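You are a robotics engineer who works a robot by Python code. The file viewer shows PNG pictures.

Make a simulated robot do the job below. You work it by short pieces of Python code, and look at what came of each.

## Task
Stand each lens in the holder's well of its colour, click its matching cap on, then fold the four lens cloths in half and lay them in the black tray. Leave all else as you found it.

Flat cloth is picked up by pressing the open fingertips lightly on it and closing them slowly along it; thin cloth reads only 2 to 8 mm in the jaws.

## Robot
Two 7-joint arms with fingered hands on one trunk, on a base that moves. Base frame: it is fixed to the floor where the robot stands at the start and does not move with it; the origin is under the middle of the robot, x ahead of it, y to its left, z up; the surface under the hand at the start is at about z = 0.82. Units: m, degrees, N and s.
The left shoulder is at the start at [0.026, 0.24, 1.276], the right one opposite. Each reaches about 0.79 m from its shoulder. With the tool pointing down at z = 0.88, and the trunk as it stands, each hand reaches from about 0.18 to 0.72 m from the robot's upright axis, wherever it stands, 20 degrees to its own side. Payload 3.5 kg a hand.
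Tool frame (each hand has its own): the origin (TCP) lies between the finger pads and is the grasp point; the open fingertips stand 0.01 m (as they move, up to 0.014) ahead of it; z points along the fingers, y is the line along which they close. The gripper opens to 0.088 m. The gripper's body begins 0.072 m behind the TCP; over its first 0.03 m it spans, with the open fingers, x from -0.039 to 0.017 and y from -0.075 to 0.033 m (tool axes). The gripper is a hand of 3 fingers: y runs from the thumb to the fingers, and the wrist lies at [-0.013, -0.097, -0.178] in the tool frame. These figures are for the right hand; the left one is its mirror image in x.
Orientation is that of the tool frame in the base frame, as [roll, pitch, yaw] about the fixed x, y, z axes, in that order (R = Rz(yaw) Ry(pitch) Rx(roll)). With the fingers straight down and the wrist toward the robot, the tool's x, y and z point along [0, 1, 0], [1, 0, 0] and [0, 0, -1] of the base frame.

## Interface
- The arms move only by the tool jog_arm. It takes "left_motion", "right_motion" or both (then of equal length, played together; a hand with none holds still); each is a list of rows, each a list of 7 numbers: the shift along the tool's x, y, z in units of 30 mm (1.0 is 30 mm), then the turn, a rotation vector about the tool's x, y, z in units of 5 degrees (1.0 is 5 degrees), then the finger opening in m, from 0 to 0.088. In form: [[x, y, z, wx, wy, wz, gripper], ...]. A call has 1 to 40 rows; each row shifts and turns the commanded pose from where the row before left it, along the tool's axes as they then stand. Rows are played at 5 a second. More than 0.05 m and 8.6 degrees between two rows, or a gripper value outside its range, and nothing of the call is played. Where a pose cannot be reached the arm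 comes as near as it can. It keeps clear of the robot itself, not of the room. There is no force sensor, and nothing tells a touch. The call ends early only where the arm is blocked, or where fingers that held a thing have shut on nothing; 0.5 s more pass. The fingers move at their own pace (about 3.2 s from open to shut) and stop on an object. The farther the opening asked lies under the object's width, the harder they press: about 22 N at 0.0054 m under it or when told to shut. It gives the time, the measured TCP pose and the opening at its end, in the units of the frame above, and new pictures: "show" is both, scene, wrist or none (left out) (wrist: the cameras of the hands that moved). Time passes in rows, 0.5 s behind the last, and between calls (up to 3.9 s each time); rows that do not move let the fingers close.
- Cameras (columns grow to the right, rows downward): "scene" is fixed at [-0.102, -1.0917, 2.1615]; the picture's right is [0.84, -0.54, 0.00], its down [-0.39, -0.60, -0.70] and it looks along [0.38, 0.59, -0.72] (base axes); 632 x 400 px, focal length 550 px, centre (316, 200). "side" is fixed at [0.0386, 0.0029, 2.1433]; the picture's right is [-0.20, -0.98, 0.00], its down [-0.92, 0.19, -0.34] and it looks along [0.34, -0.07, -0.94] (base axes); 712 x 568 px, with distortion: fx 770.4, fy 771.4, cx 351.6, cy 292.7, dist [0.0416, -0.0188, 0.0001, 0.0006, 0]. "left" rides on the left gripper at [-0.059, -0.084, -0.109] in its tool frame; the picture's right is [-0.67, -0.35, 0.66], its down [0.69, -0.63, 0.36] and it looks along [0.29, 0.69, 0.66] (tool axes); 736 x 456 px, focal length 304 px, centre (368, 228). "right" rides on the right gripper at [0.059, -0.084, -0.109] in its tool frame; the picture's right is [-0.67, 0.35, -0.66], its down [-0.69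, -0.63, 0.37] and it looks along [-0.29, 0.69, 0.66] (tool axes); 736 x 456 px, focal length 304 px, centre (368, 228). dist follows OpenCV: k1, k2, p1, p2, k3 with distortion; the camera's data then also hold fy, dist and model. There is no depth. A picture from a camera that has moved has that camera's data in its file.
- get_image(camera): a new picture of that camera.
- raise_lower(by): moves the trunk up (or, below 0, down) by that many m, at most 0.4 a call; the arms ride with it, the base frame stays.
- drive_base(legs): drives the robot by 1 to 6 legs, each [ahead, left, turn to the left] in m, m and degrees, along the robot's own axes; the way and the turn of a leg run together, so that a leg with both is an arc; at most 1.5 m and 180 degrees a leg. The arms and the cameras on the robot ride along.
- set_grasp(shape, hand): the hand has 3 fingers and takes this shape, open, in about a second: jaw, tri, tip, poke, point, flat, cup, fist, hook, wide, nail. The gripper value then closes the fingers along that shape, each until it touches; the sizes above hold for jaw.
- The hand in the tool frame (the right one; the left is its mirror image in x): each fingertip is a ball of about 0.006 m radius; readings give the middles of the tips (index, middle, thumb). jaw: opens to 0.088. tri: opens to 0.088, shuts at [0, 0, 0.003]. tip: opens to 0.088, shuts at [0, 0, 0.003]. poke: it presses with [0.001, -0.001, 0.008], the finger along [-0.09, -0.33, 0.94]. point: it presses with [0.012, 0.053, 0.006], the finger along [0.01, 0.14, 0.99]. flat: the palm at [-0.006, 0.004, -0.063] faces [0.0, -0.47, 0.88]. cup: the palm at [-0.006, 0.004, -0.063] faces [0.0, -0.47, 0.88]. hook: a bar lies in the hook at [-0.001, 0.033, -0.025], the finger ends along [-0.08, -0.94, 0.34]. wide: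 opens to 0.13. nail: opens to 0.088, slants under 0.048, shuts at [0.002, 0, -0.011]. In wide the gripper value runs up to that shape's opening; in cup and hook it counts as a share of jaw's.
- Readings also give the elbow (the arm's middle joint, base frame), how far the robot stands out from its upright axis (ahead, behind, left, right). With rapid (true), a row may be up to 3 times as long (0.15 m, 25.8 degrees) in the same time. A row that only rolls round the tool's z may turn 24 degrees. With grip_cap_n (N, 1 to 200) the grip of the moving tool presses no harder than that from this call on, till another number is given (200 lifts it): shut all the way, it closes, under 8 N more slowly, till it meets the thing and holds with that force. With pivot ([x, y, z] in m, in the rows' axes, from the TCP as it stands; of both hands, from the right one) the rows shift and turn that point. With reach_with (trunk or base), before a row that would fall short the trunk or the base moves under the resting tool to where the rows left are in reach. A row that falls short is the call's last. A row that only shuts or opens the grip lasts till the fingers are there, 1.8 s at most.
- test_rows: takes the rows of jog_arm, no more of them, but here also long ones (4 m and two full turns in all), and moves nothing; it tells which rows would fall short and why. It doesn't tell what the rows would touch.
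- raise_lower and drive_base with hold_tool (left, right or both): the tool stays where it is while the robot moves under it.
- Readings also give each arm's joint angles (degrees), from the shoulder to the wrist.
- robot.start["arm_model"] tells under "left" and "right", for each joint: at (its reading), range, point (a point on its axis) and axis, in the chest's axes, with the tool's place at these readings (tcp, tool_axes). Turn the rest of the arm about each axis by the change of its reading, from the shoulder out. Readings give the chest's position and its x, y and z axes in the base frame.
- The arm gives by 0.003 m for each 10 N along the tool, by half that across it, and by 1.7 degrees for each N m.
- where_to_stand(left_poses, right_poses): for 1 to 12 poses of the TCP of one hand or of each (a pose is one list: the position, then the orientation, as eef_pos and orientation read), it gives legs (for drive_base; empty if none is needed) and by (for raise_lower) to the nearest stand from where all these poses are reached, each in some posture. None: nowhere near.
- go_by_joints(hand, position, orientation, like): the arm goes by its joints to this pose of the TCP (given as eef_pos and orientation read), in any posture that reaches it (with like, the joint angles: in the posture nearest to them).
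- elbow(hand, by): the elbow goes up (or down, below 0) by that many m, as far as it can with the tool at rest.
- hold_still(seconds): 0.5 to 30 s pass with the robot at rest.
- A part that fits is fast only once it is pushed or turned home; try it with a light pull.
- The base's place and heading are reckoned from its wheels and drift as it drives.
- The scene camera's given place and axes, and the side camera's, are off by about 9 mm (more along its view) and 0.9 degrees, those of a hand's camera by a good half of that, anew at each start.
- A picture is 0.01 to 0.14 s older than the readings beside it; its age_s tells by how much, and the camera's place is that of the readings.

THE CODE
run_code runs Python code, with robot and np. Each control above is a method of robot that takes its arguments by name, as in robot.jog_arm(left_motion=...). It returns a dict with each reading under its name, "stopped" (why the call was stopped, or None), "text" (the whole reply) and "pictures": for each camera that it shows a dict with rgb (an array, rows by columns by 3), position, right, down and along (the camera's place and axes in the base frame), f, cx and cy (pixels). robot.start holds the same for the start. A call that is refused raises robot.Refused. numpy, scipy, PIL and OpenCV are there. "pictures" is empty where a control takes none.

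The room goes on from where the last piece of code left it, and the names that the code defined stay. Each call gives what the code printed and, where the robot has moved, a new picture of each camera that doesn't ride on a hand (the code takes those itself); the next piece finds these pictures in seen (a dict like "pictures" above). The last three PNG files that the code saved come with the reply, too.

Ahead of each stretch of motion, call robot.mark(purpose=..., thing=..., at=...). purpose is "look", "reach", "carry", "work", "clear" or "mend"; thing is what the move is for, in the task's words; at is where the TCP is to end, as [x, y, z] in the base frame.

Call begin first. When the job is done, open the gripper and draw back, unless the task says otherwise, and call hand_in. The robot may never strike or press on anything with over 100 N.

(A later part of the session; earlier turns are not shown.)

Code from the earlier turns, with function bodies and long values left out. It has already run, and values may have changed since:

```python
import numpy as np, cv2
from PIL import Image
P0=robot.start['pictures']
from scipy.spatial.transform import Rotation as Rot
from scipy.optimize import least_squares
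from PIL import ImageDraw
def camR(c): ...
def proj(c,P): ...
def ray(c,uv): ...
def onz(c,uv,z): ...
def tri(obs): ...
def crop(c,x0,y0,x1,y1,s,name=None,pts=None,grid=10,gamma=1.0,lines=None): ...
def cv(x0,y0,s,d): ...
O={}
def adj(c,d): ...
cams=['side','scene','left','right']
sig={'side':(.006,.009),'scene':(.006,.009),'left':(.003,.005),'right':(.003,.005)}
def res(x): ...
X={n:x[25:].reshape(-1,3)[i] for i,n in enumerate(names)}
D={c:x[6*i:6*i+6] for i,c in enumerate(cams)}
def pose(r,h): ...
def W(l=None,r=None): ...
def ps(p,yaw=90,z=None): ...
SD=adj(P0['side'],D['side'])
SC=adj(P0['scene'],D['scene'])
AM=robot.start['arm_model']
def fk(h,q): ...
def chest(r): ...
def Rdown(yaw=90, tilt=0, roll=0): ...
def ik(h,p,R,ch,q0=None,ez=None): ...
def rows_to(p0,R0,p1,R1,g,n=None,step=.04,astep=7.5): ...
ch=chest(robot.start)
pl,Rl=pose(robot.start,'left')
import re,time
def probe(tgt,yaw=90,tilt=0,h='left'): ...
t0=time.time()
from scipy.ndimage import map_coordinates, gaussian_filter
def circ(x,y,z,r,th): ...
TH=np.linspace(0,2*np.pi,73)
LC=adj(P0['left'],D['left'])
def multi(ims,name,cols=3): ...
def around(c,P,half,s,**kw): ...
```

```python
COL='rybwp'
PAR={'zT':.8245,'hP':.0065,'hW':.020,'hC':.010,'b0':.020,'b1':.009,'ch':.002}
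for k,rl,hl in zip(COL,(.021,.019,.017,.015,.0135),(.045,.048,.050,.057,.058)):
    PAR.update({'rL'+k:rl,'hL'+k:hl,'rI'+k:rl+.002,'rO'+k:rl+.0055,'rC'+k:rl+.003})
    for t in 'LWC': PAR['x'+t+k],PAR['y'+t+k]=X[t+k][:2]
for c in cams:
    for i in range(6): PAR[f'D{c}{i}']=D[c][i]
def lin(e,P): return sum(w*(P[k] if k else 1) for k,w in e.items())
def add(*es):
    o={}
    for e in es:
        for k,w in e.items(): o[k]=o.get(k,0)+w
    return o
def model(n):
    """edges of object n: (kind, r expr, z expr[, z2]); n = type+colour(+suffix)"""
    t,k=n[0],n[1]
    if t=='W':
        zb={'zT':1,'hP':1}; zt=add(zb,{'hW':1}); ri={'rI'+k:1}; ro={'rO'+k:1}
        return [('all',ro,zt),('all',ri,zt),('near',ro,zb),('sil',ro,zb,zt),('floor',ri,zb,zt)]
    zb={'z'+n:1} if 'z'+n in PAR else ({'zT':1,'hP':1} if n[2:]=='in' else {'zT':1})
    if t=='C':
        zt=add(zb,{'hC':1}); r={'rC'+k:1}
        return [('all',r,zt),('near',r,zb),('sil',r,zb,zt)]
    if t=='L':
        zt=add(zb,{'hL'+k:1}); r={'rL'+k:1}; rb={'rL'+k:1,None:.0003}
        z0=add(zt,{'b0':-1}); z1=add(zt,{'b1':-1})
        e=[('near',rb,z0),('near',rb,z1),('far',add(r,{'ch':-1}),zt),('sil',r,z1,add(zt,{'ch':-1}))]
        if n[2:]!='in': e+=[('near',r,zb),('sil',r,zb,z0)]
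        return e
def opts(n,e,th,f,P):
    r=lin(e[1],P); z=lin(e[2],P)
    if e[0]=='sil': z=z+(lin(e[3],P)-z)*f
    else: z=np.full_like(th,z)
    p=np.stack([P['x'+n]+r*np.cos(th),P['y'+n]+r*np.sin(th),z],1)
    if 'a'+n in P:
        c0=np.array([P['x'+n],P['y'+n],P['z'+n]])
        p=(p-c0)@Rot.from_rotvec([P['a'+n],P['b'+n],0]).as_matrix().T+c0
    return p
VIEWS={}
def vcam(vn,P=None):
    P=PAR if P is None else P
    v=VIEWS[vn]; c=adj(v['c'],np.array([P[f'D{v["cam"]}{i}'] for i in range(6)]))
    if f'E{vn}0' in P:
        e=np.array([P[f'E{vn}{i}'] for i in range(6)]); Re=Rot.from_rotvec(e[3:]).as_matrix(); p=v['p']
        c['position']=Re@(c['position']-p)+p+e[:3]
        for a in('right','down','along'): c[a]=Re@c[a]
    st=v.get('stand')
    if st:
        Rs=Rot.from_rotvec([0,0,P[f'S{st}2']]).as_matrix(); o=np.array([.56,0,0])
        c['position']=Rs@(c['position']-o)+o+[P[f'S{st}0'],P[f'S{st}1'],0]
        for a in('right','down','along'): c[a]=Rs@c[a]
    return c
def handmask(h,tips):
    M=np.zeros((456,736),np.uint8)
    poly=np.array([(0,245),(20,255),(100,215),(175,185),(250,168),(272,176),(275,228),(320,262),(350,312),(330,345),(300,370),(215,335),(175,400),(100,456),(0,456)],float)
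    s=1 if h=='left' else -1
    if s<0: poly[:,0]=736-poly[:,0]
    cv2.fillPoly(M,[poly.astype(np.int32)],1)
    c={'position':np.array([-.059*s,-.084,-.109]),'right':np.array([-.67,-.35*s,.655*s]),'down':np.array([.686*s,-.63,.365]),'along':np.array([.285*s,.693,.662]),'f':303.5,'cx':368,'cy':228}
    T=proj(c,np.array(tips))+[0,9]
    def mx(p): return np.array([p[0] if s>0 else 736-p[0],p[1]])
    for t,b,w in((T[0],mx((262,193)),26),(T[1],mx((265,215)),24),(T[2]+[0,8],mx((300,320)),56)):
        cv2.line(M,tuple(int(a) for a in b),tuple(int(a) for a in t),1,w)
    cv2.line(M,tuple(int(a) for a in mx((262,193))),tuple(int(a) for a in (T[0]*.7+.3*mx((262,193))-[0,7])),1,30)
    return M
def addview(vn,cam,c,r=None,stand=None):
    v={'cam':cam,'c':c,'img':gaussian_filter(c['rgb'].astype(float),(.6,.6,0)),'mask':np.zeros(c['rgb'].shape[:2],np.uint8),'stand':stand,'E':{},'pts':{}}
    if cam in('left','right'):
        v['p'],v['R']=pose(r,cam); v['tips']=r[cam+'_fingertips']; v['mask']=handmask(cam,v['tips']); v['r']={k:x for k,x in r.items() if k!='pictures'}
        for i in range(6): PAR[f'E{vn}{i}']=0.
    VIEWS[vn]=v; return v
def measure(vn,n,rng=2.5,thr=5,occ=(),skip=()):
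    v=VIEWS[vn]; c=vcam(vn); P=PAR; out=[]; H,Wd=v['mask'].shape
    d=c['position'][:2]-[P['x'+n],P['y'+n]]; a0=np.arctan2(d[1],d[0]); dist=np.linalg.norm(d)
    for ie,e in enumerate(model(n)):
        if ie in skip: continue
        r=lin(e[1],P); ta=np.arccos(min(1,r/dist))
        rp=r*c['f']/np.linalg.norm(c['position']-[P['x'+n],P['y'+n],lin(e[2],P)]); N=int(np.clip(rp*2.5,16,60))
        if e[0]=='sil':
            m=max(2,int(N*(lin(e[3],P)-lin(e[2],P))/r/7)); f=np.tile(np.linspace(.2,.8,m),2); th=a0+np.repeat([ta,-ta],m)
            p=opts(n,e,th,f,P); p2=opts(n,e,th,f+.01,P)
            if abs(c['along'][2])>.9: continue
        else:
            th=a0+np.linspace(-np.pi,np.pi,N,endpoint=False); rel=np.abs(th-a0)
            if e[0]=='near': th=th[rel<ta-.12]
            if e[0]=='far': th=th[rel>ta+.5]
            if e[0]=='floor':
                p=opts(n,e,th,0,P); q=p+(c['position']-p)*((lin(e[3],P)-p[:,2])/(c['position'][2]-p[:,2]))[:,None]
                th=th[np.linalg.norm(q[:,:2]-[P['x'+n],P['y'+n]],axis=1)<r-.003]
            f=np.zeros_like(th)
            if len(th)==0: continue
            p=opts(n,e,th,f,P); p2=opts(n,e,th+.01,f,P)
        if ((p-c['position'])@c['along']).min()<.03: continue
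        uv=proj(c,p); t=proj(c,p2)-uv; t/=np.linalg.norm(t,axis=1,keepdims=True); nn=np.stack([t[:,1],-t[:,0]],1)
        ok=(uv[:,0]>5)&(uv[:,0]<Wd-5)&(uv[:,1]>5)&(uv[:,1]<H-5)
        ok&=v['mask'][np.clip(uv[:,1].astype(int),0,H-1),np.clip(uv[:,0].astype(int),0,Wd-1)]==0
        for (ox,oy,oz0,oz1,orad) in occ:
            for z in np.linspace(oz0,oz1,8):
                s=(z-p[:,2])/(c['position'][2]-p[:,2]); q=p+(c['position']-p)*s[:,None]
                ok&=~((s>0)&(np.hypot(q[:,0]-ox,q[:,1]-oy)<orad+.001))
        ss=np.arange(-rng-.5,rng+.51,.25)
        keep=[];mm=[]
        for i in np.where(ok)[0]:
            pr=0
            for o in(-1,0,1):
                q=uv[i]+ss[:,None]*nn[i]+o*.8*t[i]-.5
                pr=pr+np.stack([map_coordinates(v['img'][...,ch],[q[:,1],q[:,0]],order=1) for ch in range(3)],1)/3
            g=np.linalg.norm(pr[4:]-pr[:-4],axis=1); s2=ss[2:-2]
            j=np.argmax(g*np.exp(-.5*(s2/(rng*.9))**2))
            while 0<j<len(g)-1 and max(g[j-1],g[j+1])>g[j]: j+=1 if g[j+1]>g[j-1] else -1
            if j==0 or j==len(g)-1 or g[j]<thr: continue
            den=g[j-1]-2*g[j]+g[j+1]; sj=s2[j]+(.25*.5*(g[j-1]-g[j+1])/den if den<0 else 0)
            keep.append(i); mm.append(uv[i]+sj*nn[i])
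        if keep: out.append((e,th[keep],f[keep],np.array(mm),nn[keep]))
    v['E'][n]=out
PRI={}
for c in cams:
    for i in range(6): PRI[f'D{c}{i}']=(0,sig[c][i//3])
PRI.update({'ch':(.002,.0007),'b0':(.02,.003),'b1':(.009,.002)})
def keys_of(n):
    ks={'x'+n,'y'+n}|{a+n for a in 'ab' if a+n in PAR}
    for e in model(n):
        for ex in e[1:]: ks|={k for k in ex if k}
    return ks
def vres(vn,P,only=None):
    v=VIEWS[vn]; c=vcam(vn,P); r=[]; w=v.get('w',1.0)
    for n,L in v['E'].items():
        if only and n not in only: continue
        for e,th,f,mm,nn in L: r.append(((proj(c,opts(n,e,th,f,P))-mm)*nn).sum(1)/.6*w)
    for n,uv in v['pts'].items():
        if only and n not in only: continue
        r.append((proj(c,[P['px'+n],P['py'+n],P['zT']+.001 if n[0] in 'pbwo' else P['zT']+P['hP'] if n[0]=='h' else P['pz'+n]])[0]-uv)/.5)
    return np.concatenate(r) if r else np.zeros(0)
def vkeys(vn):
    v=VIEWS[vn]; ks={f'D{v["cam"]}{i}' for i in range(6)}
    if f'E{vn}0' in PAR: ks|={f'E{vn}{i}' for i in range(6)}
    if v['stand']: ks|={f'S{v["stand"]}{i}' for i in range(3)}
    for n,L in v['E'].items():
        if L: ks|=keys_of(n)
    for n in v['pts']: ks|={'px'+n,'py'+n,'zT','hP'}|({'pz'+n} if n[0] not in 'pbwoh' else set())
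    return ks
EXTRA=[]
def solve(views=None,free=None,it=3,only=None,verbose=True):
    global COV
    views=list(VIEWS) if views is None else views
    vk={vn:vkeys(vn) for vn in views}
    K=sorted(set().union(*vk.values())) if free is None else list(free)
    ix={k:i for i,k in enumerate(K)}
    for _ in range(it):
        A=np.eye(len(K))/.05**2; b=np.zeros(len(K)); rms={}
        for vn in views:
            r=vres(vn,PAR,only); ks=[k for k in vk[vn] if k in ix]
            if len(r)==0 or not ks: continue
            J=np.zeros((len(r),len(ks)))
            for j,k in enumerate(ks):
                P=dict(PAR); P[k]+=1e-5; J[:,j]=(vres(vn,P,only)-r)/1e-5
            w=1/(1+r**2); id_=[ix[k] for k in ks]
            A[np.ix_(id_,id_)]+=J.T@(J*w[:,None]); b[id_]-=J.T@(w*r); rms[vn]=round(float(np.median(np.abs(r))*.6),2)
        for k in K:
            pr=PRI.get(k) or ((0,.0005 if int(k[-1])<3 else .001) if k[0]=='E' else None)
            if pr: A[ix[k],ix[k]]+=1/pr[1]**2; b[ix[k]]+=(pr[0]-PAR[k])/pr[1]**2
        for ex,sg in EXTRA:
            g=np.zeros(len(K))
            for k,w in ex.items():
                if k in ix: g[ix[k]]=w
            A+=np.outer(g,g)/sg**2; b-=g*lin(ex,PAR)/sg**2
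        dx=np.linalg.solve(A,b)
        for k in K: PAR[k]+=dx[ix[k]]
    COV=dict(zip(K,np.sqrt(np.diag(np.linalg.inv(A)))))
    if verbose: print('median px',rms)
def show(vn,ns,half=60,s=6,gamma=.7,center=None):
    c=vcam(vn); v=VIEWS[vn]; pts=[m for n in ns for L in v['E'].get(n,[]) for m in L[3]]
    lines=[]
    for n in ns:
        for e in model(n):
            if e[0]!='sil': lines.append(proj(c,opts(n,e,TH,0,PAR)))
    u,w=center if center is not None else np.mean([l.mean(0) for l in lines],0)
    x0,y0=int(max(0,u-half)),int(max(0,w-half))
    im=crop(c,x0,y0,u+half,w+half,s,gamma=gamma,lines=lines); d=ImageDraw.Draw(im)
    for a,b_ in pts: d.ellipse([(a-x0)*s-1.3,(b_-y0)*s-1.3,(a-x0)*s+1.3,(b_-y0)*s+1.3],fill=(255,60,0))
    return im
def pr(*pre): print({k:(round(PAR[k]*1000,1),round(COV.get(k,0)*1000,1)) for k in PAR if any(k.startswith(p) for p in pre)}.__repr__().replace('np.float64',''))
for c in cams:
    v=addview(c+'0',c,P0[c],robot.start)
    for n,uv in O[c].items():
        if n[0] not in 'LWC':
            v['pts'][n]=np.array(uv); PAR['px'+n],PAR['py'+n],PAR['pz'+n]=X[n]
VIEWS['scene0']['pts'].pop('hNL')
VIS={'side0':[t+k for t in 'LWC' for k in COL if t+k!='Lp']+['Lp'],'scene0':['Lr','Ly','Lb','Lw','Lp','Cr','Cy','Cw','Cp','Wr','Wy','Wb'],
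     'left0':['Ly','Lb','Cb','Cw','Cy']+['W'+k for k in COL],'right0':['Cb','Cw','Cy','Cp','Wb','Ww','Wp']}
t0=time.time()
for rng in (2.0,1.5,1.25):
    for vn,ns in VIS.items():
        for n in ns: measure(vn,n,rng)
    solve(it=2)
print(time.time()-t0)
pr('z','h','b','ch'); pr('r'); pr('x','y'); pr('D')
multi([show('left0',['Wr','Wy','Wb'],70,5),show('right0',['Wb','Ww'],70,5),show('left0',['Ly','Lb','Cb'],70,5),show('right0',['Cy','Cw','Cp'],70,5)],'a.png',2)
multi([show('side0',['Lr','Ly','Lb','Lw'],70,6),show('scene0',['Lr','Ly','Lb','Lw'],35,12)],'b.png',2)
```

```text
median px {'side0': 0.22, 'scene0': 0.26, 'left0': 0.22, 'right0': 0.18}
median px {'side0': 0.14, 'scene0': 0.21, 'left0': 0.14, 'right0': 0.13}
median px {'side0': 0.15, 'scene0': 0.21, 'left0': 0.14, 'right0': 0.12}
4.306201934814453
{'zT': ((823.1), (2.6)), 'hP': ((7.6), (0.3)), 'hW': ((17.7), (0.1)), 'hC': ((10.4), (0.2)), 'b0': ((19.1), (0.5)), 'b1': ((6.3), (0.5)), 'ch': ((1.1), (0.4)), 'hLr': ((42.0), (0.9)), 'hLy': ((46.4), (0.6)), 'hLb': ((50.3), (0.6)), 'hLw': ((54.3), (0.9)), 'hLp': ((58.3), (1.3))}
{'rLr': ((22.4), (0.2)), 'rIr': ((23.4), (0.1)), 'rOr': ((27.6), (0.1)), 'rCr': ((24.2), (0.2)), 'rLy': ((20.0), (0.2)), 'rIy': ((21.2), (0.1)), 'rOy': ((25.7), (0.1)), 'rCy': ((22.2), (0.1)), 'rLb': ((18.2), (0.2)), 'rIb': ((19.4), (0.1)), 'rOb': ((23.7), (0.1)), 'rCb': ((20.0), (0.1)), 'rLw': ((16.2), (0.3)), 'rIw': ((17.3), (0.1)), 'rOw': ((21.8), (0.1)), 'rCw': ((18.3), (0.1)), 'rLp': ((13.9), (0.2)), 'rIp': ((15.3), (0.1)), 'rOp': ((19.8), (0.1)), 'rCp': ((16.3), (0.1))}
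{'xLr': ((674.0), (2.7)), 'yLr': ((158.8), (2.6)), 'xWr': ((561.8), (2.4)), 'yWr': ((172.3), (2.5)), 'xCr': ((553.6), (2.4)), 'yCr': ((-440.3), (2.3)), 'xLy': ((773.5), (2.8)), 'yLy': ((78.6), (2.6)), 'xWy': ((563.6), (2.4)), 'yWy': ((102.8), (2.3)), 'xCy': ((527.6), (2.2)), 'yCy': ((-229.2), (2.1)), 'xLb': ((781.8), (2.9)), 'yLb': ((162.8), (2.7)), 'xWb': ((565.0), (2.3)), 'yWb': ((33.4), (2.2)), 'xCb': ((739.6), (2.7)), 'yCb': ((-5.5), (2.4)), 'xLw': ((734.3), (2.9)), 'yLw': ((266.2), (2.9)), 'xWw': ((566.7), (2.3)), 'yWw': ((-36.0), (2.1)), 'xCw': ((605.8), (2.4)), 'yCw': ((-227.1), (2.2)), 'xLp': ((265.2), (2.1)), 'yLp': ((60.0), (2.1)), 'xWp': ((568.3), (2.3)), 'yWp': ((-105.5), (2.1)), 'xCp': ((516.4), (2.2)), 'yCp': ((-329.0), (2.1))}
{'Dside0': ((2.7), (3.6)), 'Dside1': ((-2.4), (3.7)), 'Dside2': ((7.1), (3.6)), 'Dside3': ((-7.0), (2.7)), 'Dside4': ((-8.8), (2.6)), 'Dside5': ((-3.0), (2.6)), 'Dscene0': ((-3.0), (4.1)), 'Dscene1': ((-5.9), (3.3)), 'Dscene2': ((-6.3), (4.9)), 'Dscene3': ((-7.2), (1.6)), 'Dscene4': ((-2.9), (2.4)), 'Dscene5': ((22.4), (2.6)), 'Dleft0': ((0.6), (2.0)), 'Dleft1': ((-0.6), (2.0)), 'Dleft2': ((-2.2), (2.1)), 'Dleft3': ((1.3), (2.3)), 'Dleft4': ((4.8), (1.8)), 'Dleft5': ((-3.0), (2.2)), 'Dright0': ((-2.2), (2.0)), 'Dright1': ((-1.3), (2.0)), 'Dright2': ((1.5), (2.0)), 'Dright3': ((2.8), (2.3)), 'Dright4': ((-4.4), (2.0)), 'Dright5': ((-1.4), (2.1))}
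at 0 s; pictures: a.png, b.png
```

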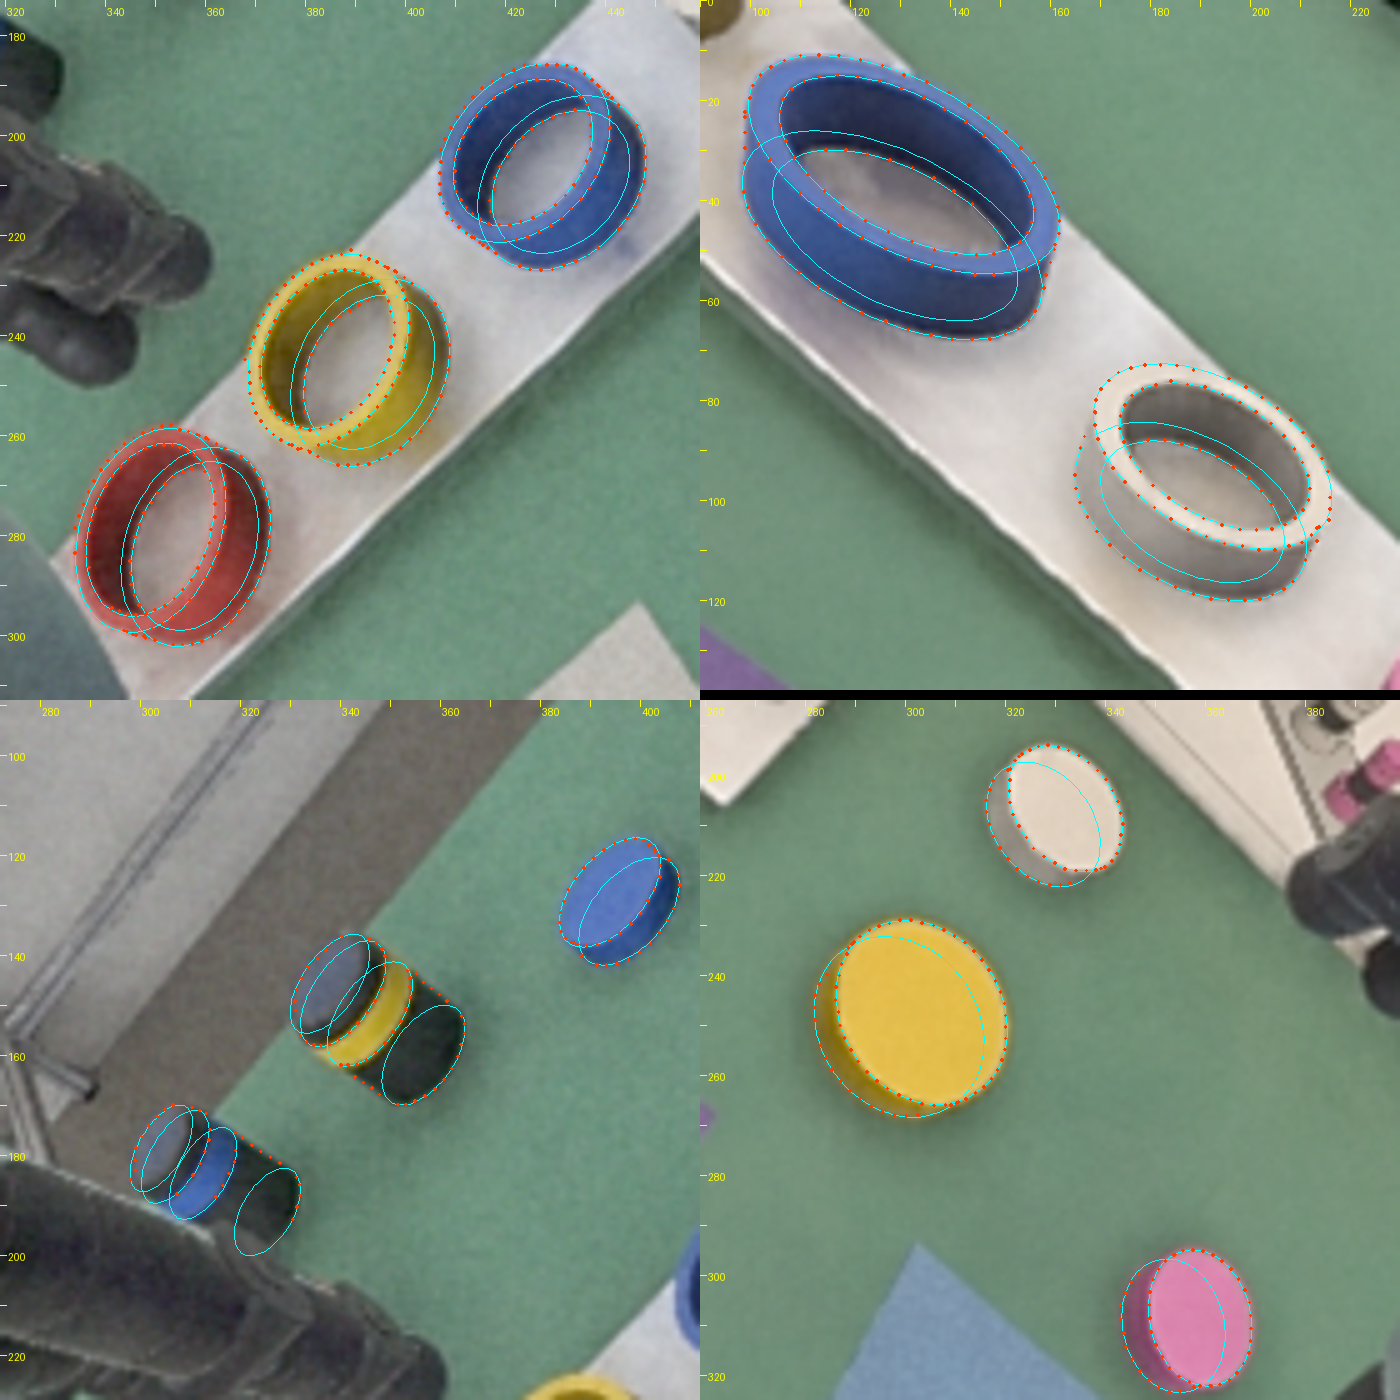

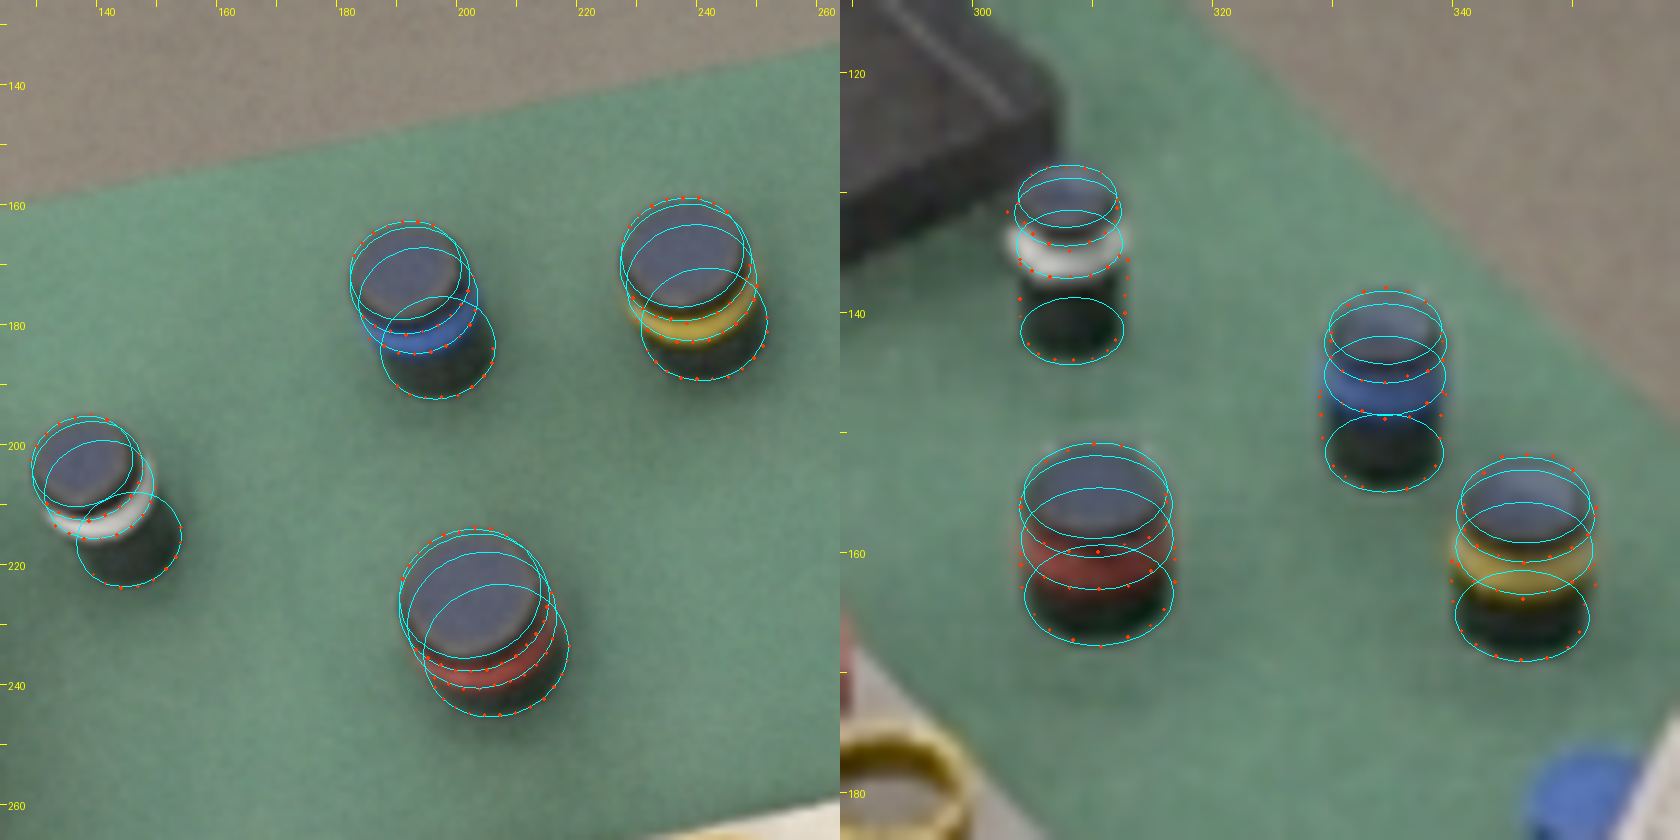

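```python
from scipy.spatial.transform import Slerp
LAST={k:v for k,v in robot.start.items()}
CMD={h:[*pose(robot.start,h),.088] for h in('left','right')}
def plan(h,wps,v=.034,w=6.5,blend=.03,ease=3,vend=None):
    """wps: (pos,R,grip[,speed per row]) -> list of poses on a rounded, eased path"""
    p0,R0,g0=CMD[h]; Ps=[p0]+[np.array(a[0],float) for a in wps]; Rs=[R0]; Gs=[g0]
    for a in wps: Rs.append(Rs[-1] if a[1] is None else a[1]); Gs.append(Gs[-1] if a[2] is None else a[2])
    T=[0]
    for i,a in enumerate(wps):
        vv=a[3] if len(a)>3 else v
        ang=np.degrees(Rot.from_matrix(Rs[i].T@Rs[i+1]).magnitude())
        T.append(T[-1]+max(np.linalg.norm(Ps[i+1]-Ps[i])/vv,ang/w,abs(Gs[i+1]-Gs[i])/.006,.05))
    T=np.array(T); dt=.05; tt=np.arange(-ease,T[-1]+ease+dt,dt); tc=np.clip(tt,0,T[-1])
    Pm=np.stack([np.interp(tc,T,np.array(Ps)[:,i]) for i in range(3)],1); G=np.interp(tc,T,Gs)
    rv=(Rot.from_matrix(R0).inv()*Slerp(T,Rot.from_matrix(np.array(Rs)))(tc)).as_rotvec()
    from scipy.ndimage import uniform_filter1d as uf
    A=uf(np.c_[Pm,rv,G],max(1,int(ease/dt)),axis=0,mode='nearest')
    tot=T[-1]+ease; n=int(np.ceil(tot-.3)); ts=-ease/2+tot*np.arange(1,n+1)/n
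    B=np.stack([np.interp(ts,tt,A[:,i]) for i in range(7)],1)
    out=[(b[:3],R0@Rot.from_rotvec(b[3:6]).as_matrix(),float(b[6])) for b in B]
    out[-1]=(Ps[-1],Rs[-1],Gs[-1])
    return out
def torows(h,L):
    p,R,g=CMD[h]; rows=[]
    for q,Q,gg in L:
        rows.append([float(a) for a in(*(R.T@(q-p)/.03),*(np.degrees(Rot.from_matrix(R.T@Q).as_rotvec())/5),np.clip(gg,0,.088))]); p,R=q,Q
    return rows
def pad(Ls):
    n=max(len(L) for L in Ls.values()); return {h:list(L)+[L[-1]]*(n-len(L)) for h,L in Ls.items()}
def test(**Ls):
    Ls=pad(Ls); t=robot.test_rows(**{h+'_motion':torows(h,L) for h,L in Ls.items()})['text']
    return [len(L) for L in Ls.values()],[l for l in t.split('\n') if 'fingertips at' not in l]
def status(r,hs=('left','right')):
    print('t',r.get('clock'),'stopped',r['stopped'],'base',r['robot x, y, heading'],'chest',r['chest position'])
    for h in hs:
        p,R=pose(r,h)
        print(' ',h,r[h+'_eef_pos'],r[h+'_orientation'],'err mm',((p-CMD[h][0])*1000).round(1),'grip',r[h+'_grip_width'],'elbow',r[h+'_elbow'],'q',r[h+'_joint angles'])
def sync(h,r=None):
    CMD[h][0],CMD[h][1]=pose(LAST if r is None else r,h)
def go(left=None,right=None,show='wrist',**kw):
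    global LAST
    Ls=pad({h:L for h,L in(('left',left),('right',right)) if L is not None})
    r=robot.jog_arm(**{h+'_motion':torows(h,L) for h,L in Ls.items()},show=show,**kw)
    for h,L in Ls.items(): CMD[h]=list(L[-1])
    LAST=r; status(r,Ls.keys())
    if r['stopped'] or 'short' in r['text']: print(r['text'][:600])
    return r
def XY(n,z): return np.array([PAR['x'+n],PAR['y'+n],z])
zT=PAR['zT']
Ll=plan('left',[([.64,.159,.95],Rdown(85),.07)])
print(test(left=Ll))
for yaw in (110,130,150,165):
    Lr=plan('right',[([.36,-.1,1.0],Rdown((90+yaw)/2),.07),(XY('Lp',.94),Rdown(yaw),.056),(XY('Lp',.87),None,None)])
    print(yaw,test(left=Ll,right=Lr), ik('right',XY('Lp',.87),Rdown(yaw),chest(LAST)))
```

```text
([11], ['every row is in reach'])
110 ([15, 15], ['every row is in reach']) (array([  3.7831,   2.5261, -59.3537, 111.911 ,   9.4395, -98.4651,  68.9354]), np.float64(0.00017372614778304513), array([ 0.0448, -0.2283,  0.974 ]))
130 ([15, 15], ['every row is in reach']) (array([  4.0555,   5.5118, -54.645 , 113.9714,  20.7476, -89.5979,  43.5657]), np.float64(0.00016616302347691986), array([ 0.0486, -0.2453,  0.9741]))
150 ([16, 16], ['every row is in reach']) (array([  4.506 ,   5.4248, -48.4039, 112.9749,  36.7505, -87.8475,  17.7215]), np.float64(0.00016101899294100407), array([ 0.0535, -0.2466,  0.9746]))
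165 ([17, 17], ['every row is in reach']) (array([  4.9156,   2.8694, -43.0189, 110.2962,  49.5132, -92.7433,  -0.1048]), np.float64(0.0001620980171417236), array([ 0.0574, -0.2349,  0.9751]))
at 0 s; pictures: scene, side
```

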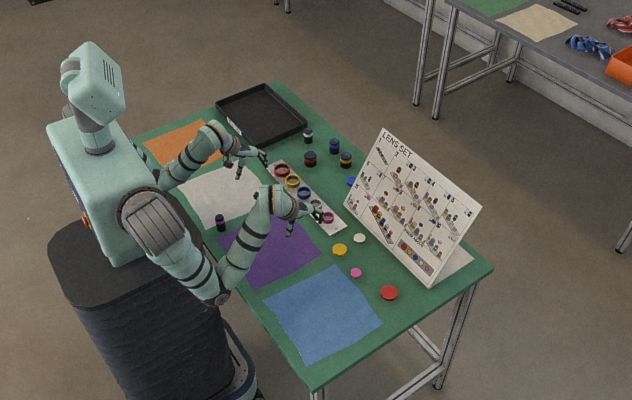

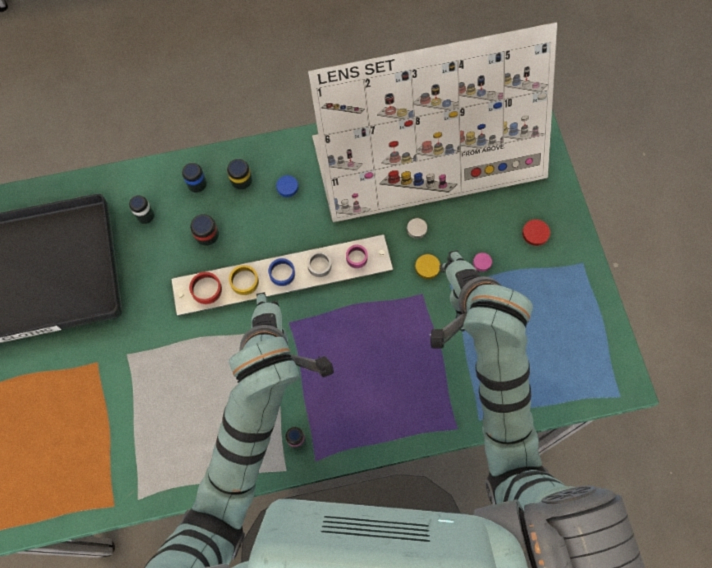

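```python
for x in (.24,.22,.2,.18,.16,.14,.12):
    Lr=plan('right',[([.36,-.1,1.0],Rdown(100),.07),([.3,.0,.87],Rdown(110),.056),([x,0,.87],None,None)])
    print(x,test(right=Lr))
for x in (.22,.2,.18,.16,.14,.12,.1):
    Lr=plan('right',[([.36,-.2,1.0],Rdown(130),.07),([.3,-.05,.9],Rdown(180),.056),([x,-0.05,.9],None,None)])
    print(x,test(right=Lr))
```

```text
0.24 ([14], ['every row is in reach'])
0.22 ([15], ['every row is in reach'])
0.2 ([15], ['every row is in reach'])
0.18 ([16], ['every row is in reach'])
0.16 ([16], ['every row is in reach'])
0.14 ([17], ["right hand would fall short: row 16, 17 (row 16: the arm would meet the robot's body; short by 0.016 m and 0.0 degrees; no clear posture reaches the last pose from here; it does with the base -0.071 m ahead and 0.071 to the left; it does with the tool turned by [-5.0, 14.0, 0.0] degrees about the base axes; with reach_with the robot looks for a place from which the rows are in reach)"])
0.12 ([18], ["right hand would fall short: row 16, 17, 18 (row 16: the arm would meet the robot's body; short by 0.021 m and 0.0 degrees; no clear posture reaches the last pose from here; it does with the base -0.071 m ahead and 0.071 to the left; it does with the tool turned by [-10.0, 28.0, 0.0] degrees about the base axes; with reach_with the robot looks for a place from which the rows are in reach)"])
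0.22 ([19], ['every row is in reach'])
0.2 ([20], ['every row is in reach'])
0.18 ([21], ['every row is in reach'])
0.16 ([21], ['every row is in reach'])
0.14 ([22], ['every row is in reach'])
0.12 ([22], ['every row is in reach'])
0.1 ([23], ['every row is in reach'])
at 0 s; pictures: scene, side
```

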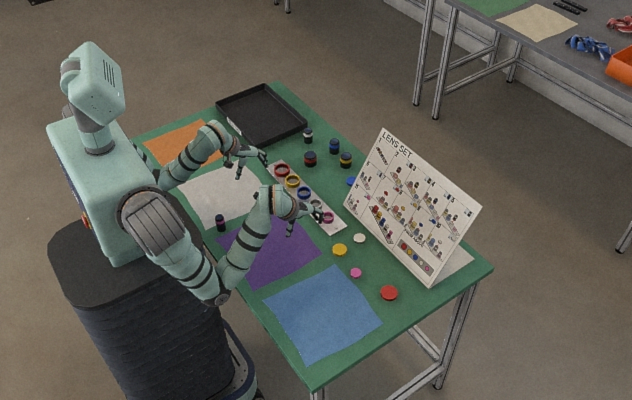

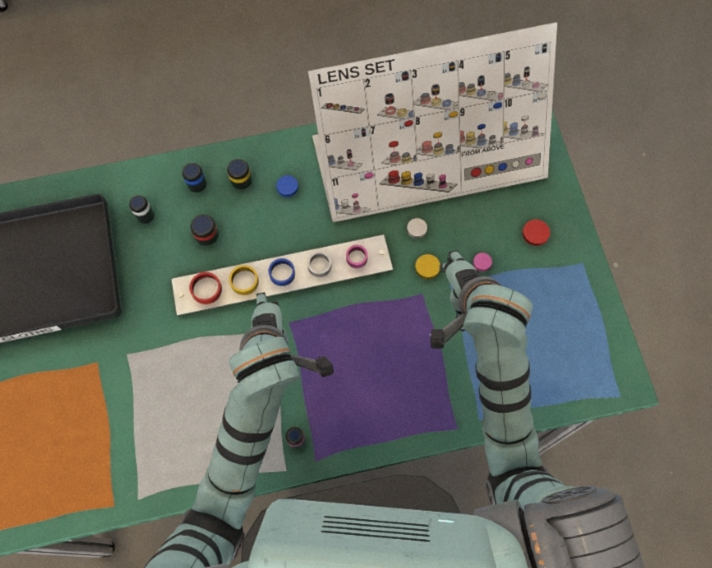

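```python
robot.mark(purpose='reach',thing='red lens',at=[0.674,0.159,0.856])
r=robot.raise_lower(by=-0.1); LAST=r
sync('left');sync('right'); status(r); print(r['text'])
```

```text
t 1.8 stopped None base [0.0016, -0.0012, 0.1] chest [0.0056, -0.0007, 1.1741]
  left [0.4006, 0.0543, 0.9148] [-180.0, 0.0, 90.0] err mm [0. 0. 0.] grip 0.0877 elbow [0.161, 0.213, 0.891] q [24.4, -0.3, -30.7, 127.1, 42.8, -144.6, 87.6]
  right [0.4078, -0.2271, 0.9149] [-179.8, 0.0, 90.0] err mm [0. 0. 0.] grip 0.0877 elbow [0.124, -0.298, 0.884] q [15.2, 12.2, -1.2, 136.5, 59.4, -136.8, 64.4]
clock: 1.8
left_eef_pos: [0.4006, 0.0543, 0.9148]
left_orientation: [-180.0, 0.0, 90.0]
left_grip_width: 0.0877
left_shape: jaw
left_fingertips: [[-0.0056, 0.0496, 0.0022], [0.0089, 0.0501, 0.0026], [-0.0004, -0.05, 0.0007]]
left_joint angles: [24.4, -0.3, -30.7, 127.1, 42.8, -144.6, 87.6]
left_elbow: [0.161, 0.213, 0.891]
right_eef_pos: [0.4078, -0.2271, 0.9149]
right_orientation: [-179.8, 0.0, 90.0]
right_grip_width: 0.0877
right_shape: jaw
right_fingertips: [[0.0048, 0.0489, 0.0027], [-0.0084, 0.0503, 0.0024], [-0.0001, -0.0511, 0.0008]]
right_joint angles: [15.2, 12.2, -1.2, 136.5, 59.4, -136.8, 64.4]
right_elbow: [0.124, -0.298, 0.884]
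trunk travel left (down, up): [-0.25, 0.204]
robot x, y, heading: [0.0016, -0.0012, 0.1]
stands out: [0.47, 0.23, 0.3, 0.35]
chest position: [0.0056, -0.0007, 1.1741]
chest axes: [[0.9936, 0.0001, -0.113], [0.0, 1.0, 0.0006], [0.113, -0.0006, 0.9936]]
at 2 s; pictures: scene, side
```

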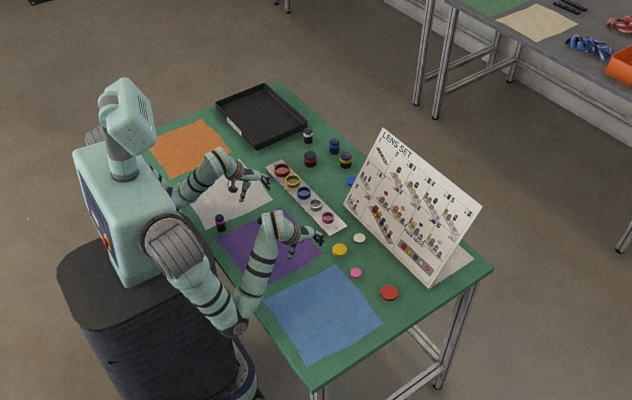

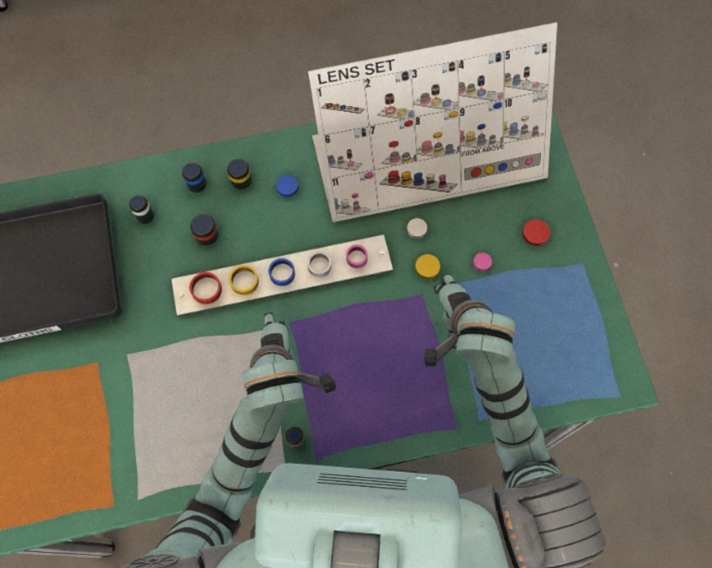

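```python
def snap(cam):
    r=robot.get_image(camera=cam); return r['pictures'][cam]
r0=robot.get_image(camera='left'); print(r0.keys()); print(r0['text'][:300])
addview('left1','left',r0['pictures']['left'],LAST); addview('right1','right',snap('right'),LAST)
VIS['left1']=['Ly','Cb','Cw']+['W'+k for k in COL]; VIS['right1']=['Cw','Cy','Cp','Wp','Ww']
def fit(vns,rngs=(4,2,1.5),occ={},views=None,free=None):
    for i,rng in enumerate(rngs):
        for vn in vns:
            for n in VIS[vn]: measure(vn,n,rng,occ=occ.get(n,()))
        solve(it=2,views=views,free=free,verbose=(i==len(rngs)-1))
def overview(vn,name=None,s=2):
    c=vcam(vn); v=VIEWS[vn]; lines=[proj(c,opts(n,e,TH,0,PAR)) for n in VIS[vn] for e in model(n) if e[0]!='sil']
    im=crop(c,0,0,736,568,s,gamma=.75,lines=lines,grid=20); d=ImageDraw.Draw(im)
    for cn in cv2.findContours(v['mask'],cv2.RETR_EXTERNAL,cv2.CHAIN_APPROX_SIMPLE)[0]: d.line([(int(a)*s,int(b)*s) for a,b in cn[:,0]],fill=(255,0,255))
    if name: im.save(name)
    return im
overview('left1','a.png'); overview('right1','b.png')
for z in (.85,.9,.95): print(z,onz(vcam('scene0'),[(96,329),(83,326),(57,275)],z).round(3).tolist())
```

```text
dict_keys(['stopped', 'text', 'taken', 'pictures'])
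taken
0.85 [[-0.191, -0.091, 0.85], [-0.218, -0.061, 0.85], [-0.229, 0.154, 0.85]]
0.9 [[-0.188, -0.129, 0.9], [-0.214, -0.1, 0.9], [-0.224, 0.107, 0.9]]
0.95 [[-0.185, -0.167, 0.95], [-0.209, -0.139, 0.95], [-0.22, 0.06, 0.95]]
at 2 s; pictures: a.png, b.png
```

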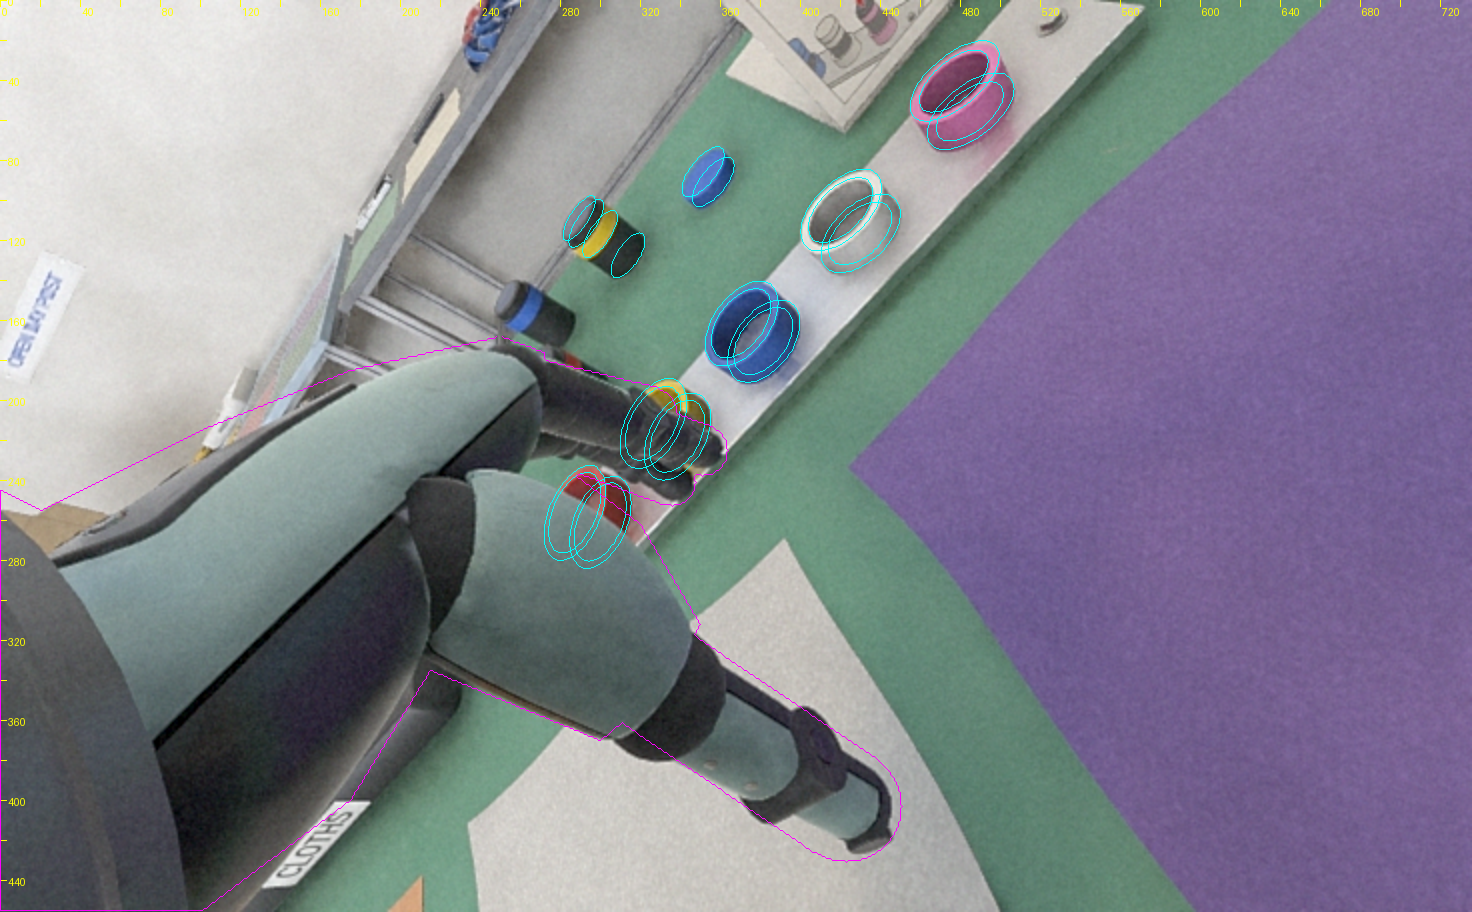

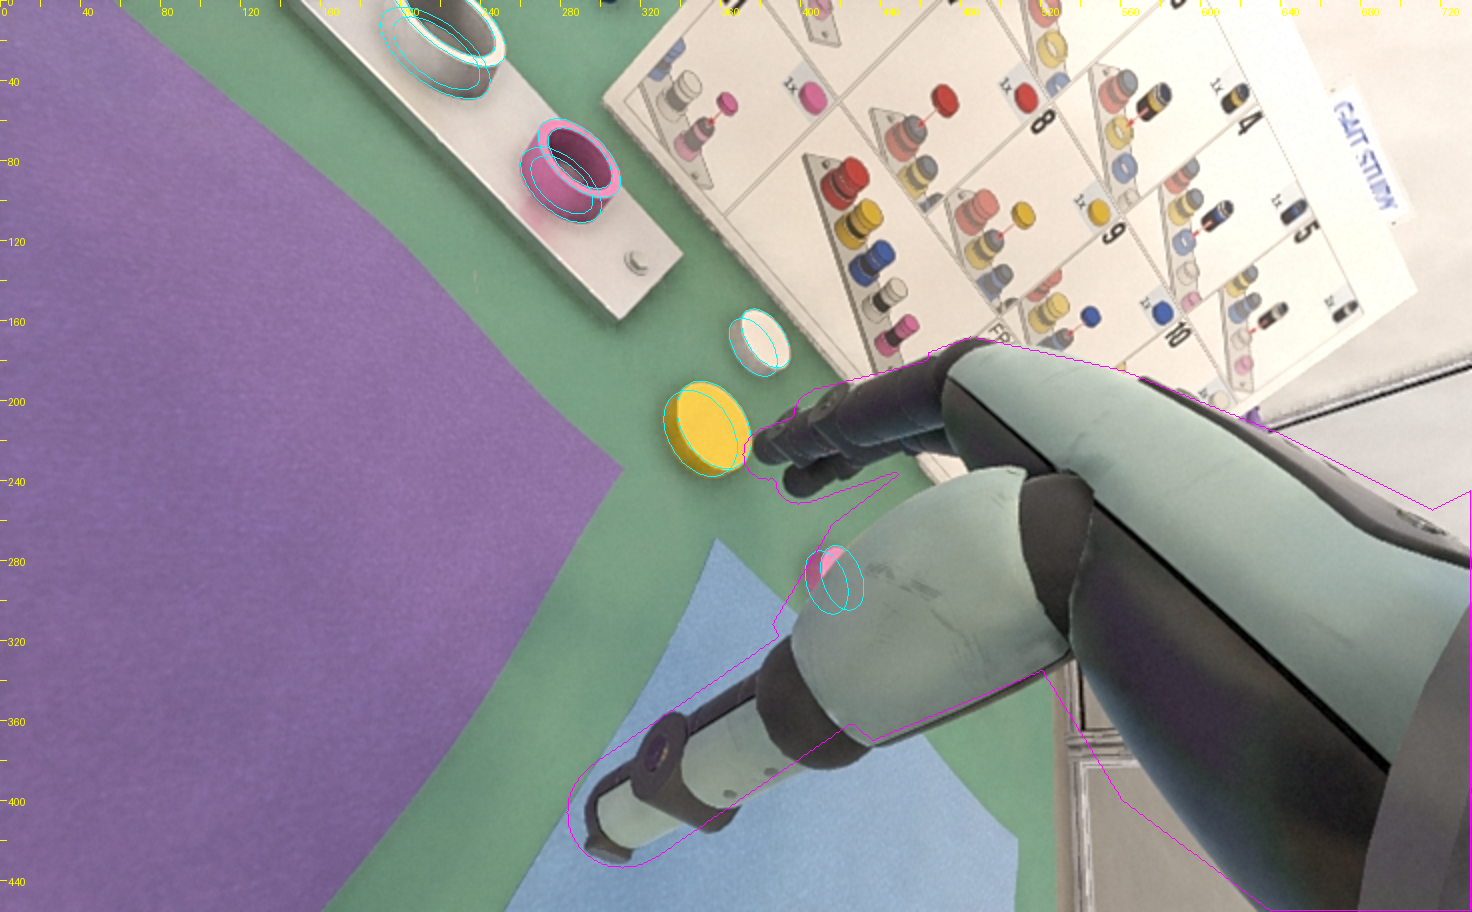

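```python
VIS['left1']=['Ly','Lb','Cb','Wb','Ww','Wp']; VIS['right1']=['Cw','Cy','Wp','Ww']
fit(['left1','right1']); pr('z','h'); pr('xL','yL'); pr('Dl','Dr')
zT=PAR['zT']
Ll=plan('left',[(XY('Lr',.905),Rdown(84),.068)])
Lr=plan('right',[([.34,-.10,.925],Rdown(115),.07),(XY('Lp',.92),Rdown(140),.054)])
print(test(left=Ll,right=Lr))
print(ik('left',*Ll[-1][:2],chest(LAST),LAST['left_joint angles']),ik('right',*Lr[-1][:2],chest(LAST),LAST['right_joint angles']))
```

```text
median px {'side0': 0.16, 'scene0': 0.22, 'left0': 0.13, 'right0': 0.12, 'left1': 0.15, 'right1': 0.12}
{'zT': ((822.2), (2.4)), 'hP': ((7.7), (0.2)), 'hW': ((17.9), (0.1)), 'hC': ((10.4), (0.1)), 'hLr': ((43.2), (0.9)), 'hLy': ((48.0), (0.4)), 'hLb': ((51.9), (0.4)), 'hLw': ((55.7), (0.9)), 'hLp': ((59.3), (1.2))}
{'xLr': ((673.4), (2.5)), 'yLr': ((159.1), (2.5)), 'xLy': ((772.8), (2.6)), 'yLy': ((78.8), (2.5)), 'xLb': ((781.0), (2.7)), 'yLb': ((162.8), (2.6)), 'xLw': ((733.6), (2.7)), 'yLw': ((266.5), (2.7)), 'xLp': ((264.6), (2.0)), 'yLp': ((60.5), (2.0))}
{'Dleft0': ((0.6), (1.9)), 'Dleft1': ((-0.3), (2.0)), 'Dleft2': ((-2.3), (2.0)), 'Dleft3': ((1.2), (2.1)), 'Dleft4': ((6.1), (1.5)), 'Dleft5': ((-3.0), (2.0)), 'Dright0': ((-2.4), (2.0)), 'Dright1': ((-1.3), (1.9)), 'Dright2': ((1.5), (2.0)), 'Dright3': ((1.6), (2.2)), 'Dright4': ((-6.0), (1.8)), 'Dright5': ((-1.7), (2.0))}
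([13, 13], ['every row is in reach'])
(array([ 58.0826,  19.1701, -17.0005,  64.026 ,  46.8772, -85.8196,  42.5858]), np.float64(0.0002607388038664269), array([0.3156, 0.2797, 1.0194])) (array([  19.6497,   -3.5251,  -49.9869,  134.3424,   55.2819, -138.0511,   62.2076]), np.float64(6.742910100333548e-05), array([ 0.1283, -0.1929,  0.8827]))
at 2 s; pictures: scene, side
```

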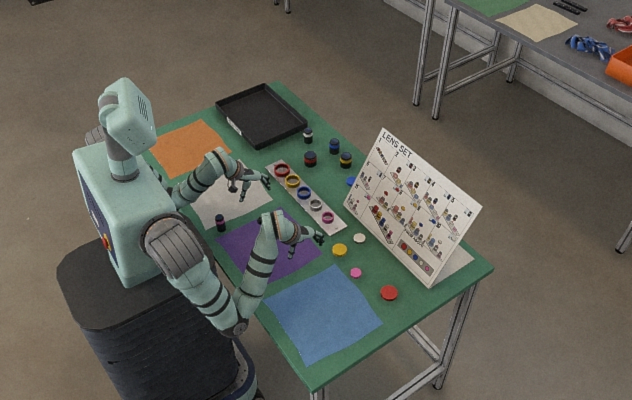

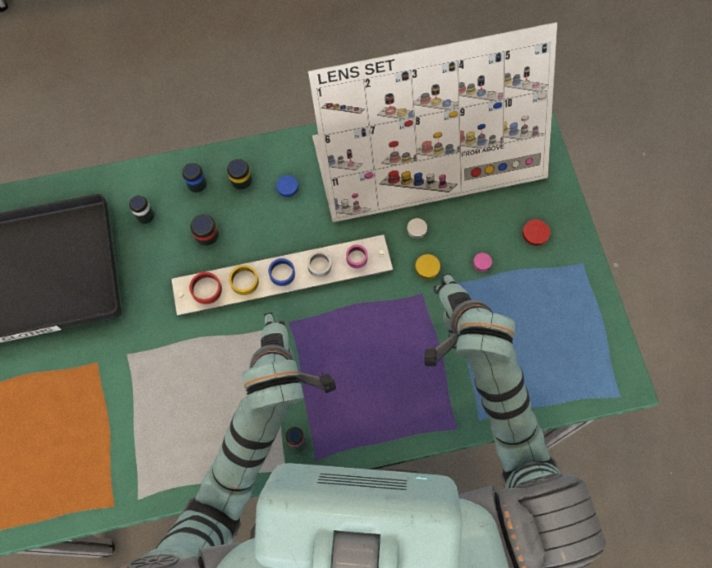

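```python
robot.mark(purpose='reach',thing='pink lens',at=[0.265,0.06,0.92])
r=robot.elbow(hand='right',by=0.05); LAST=r; status(r,['right'])
robot.mark(purpose='reach',thing='red lens and pink lens',at=XY('Lr',.905).round(3).tolist())
r=go(left=Ll,right=Lr)
addview('left2','left',r['pictures']['left'],r); addview('right2','right',r['pictures']['right'],r)
VIS['left2']=['Ly','Lb','Lr','Cb']; VIS['right2']=['Lp']
overview('left2','a.png'); overview('right2','b.png')
```

```text
t 2.9 stopped None base [0.0016, -0.0012, 0.1] chest [0.0059, -0.0008, 1.1738]
  right [0.4082, -0.2274, 0.9136] [180.0, -0.1, 89.9] err mm [ 0.4 -0.3 -1.3] grip 0.0877 elbow [0.139, -0.41, 0.937] q [18.0, 37.2, -13.3, 136.6, 66.1, -123.9, 82.1]
t 6.7 stopped None base [0.0016, -0.0012, 0.1] chest [0.0071, 0.0006, 1.174]
  left [0.673, 0.1609, 0.9054] [179.9, 0.0, 84.2] err mm [-0.4  1.8  0.4] grip 0.0684 elbow [0.318, 0.298, 1.029] q [59.0, 23.7, -24.1, 65.9, 51.7, -84.6, 47.1]
  right [0.2635, 0.0614, 0.9205] [180.0, 0.3, 139.9] err mm [-1.1  0.9  0.5] grip 0.0559 elbow [0.223, -0.245, 0.921] q [38.0, 9.8, -58.2, 135.7, 65.1, -132.4, 83.4]
at 7 s; pictures: scene, side, a.png, b.png
```

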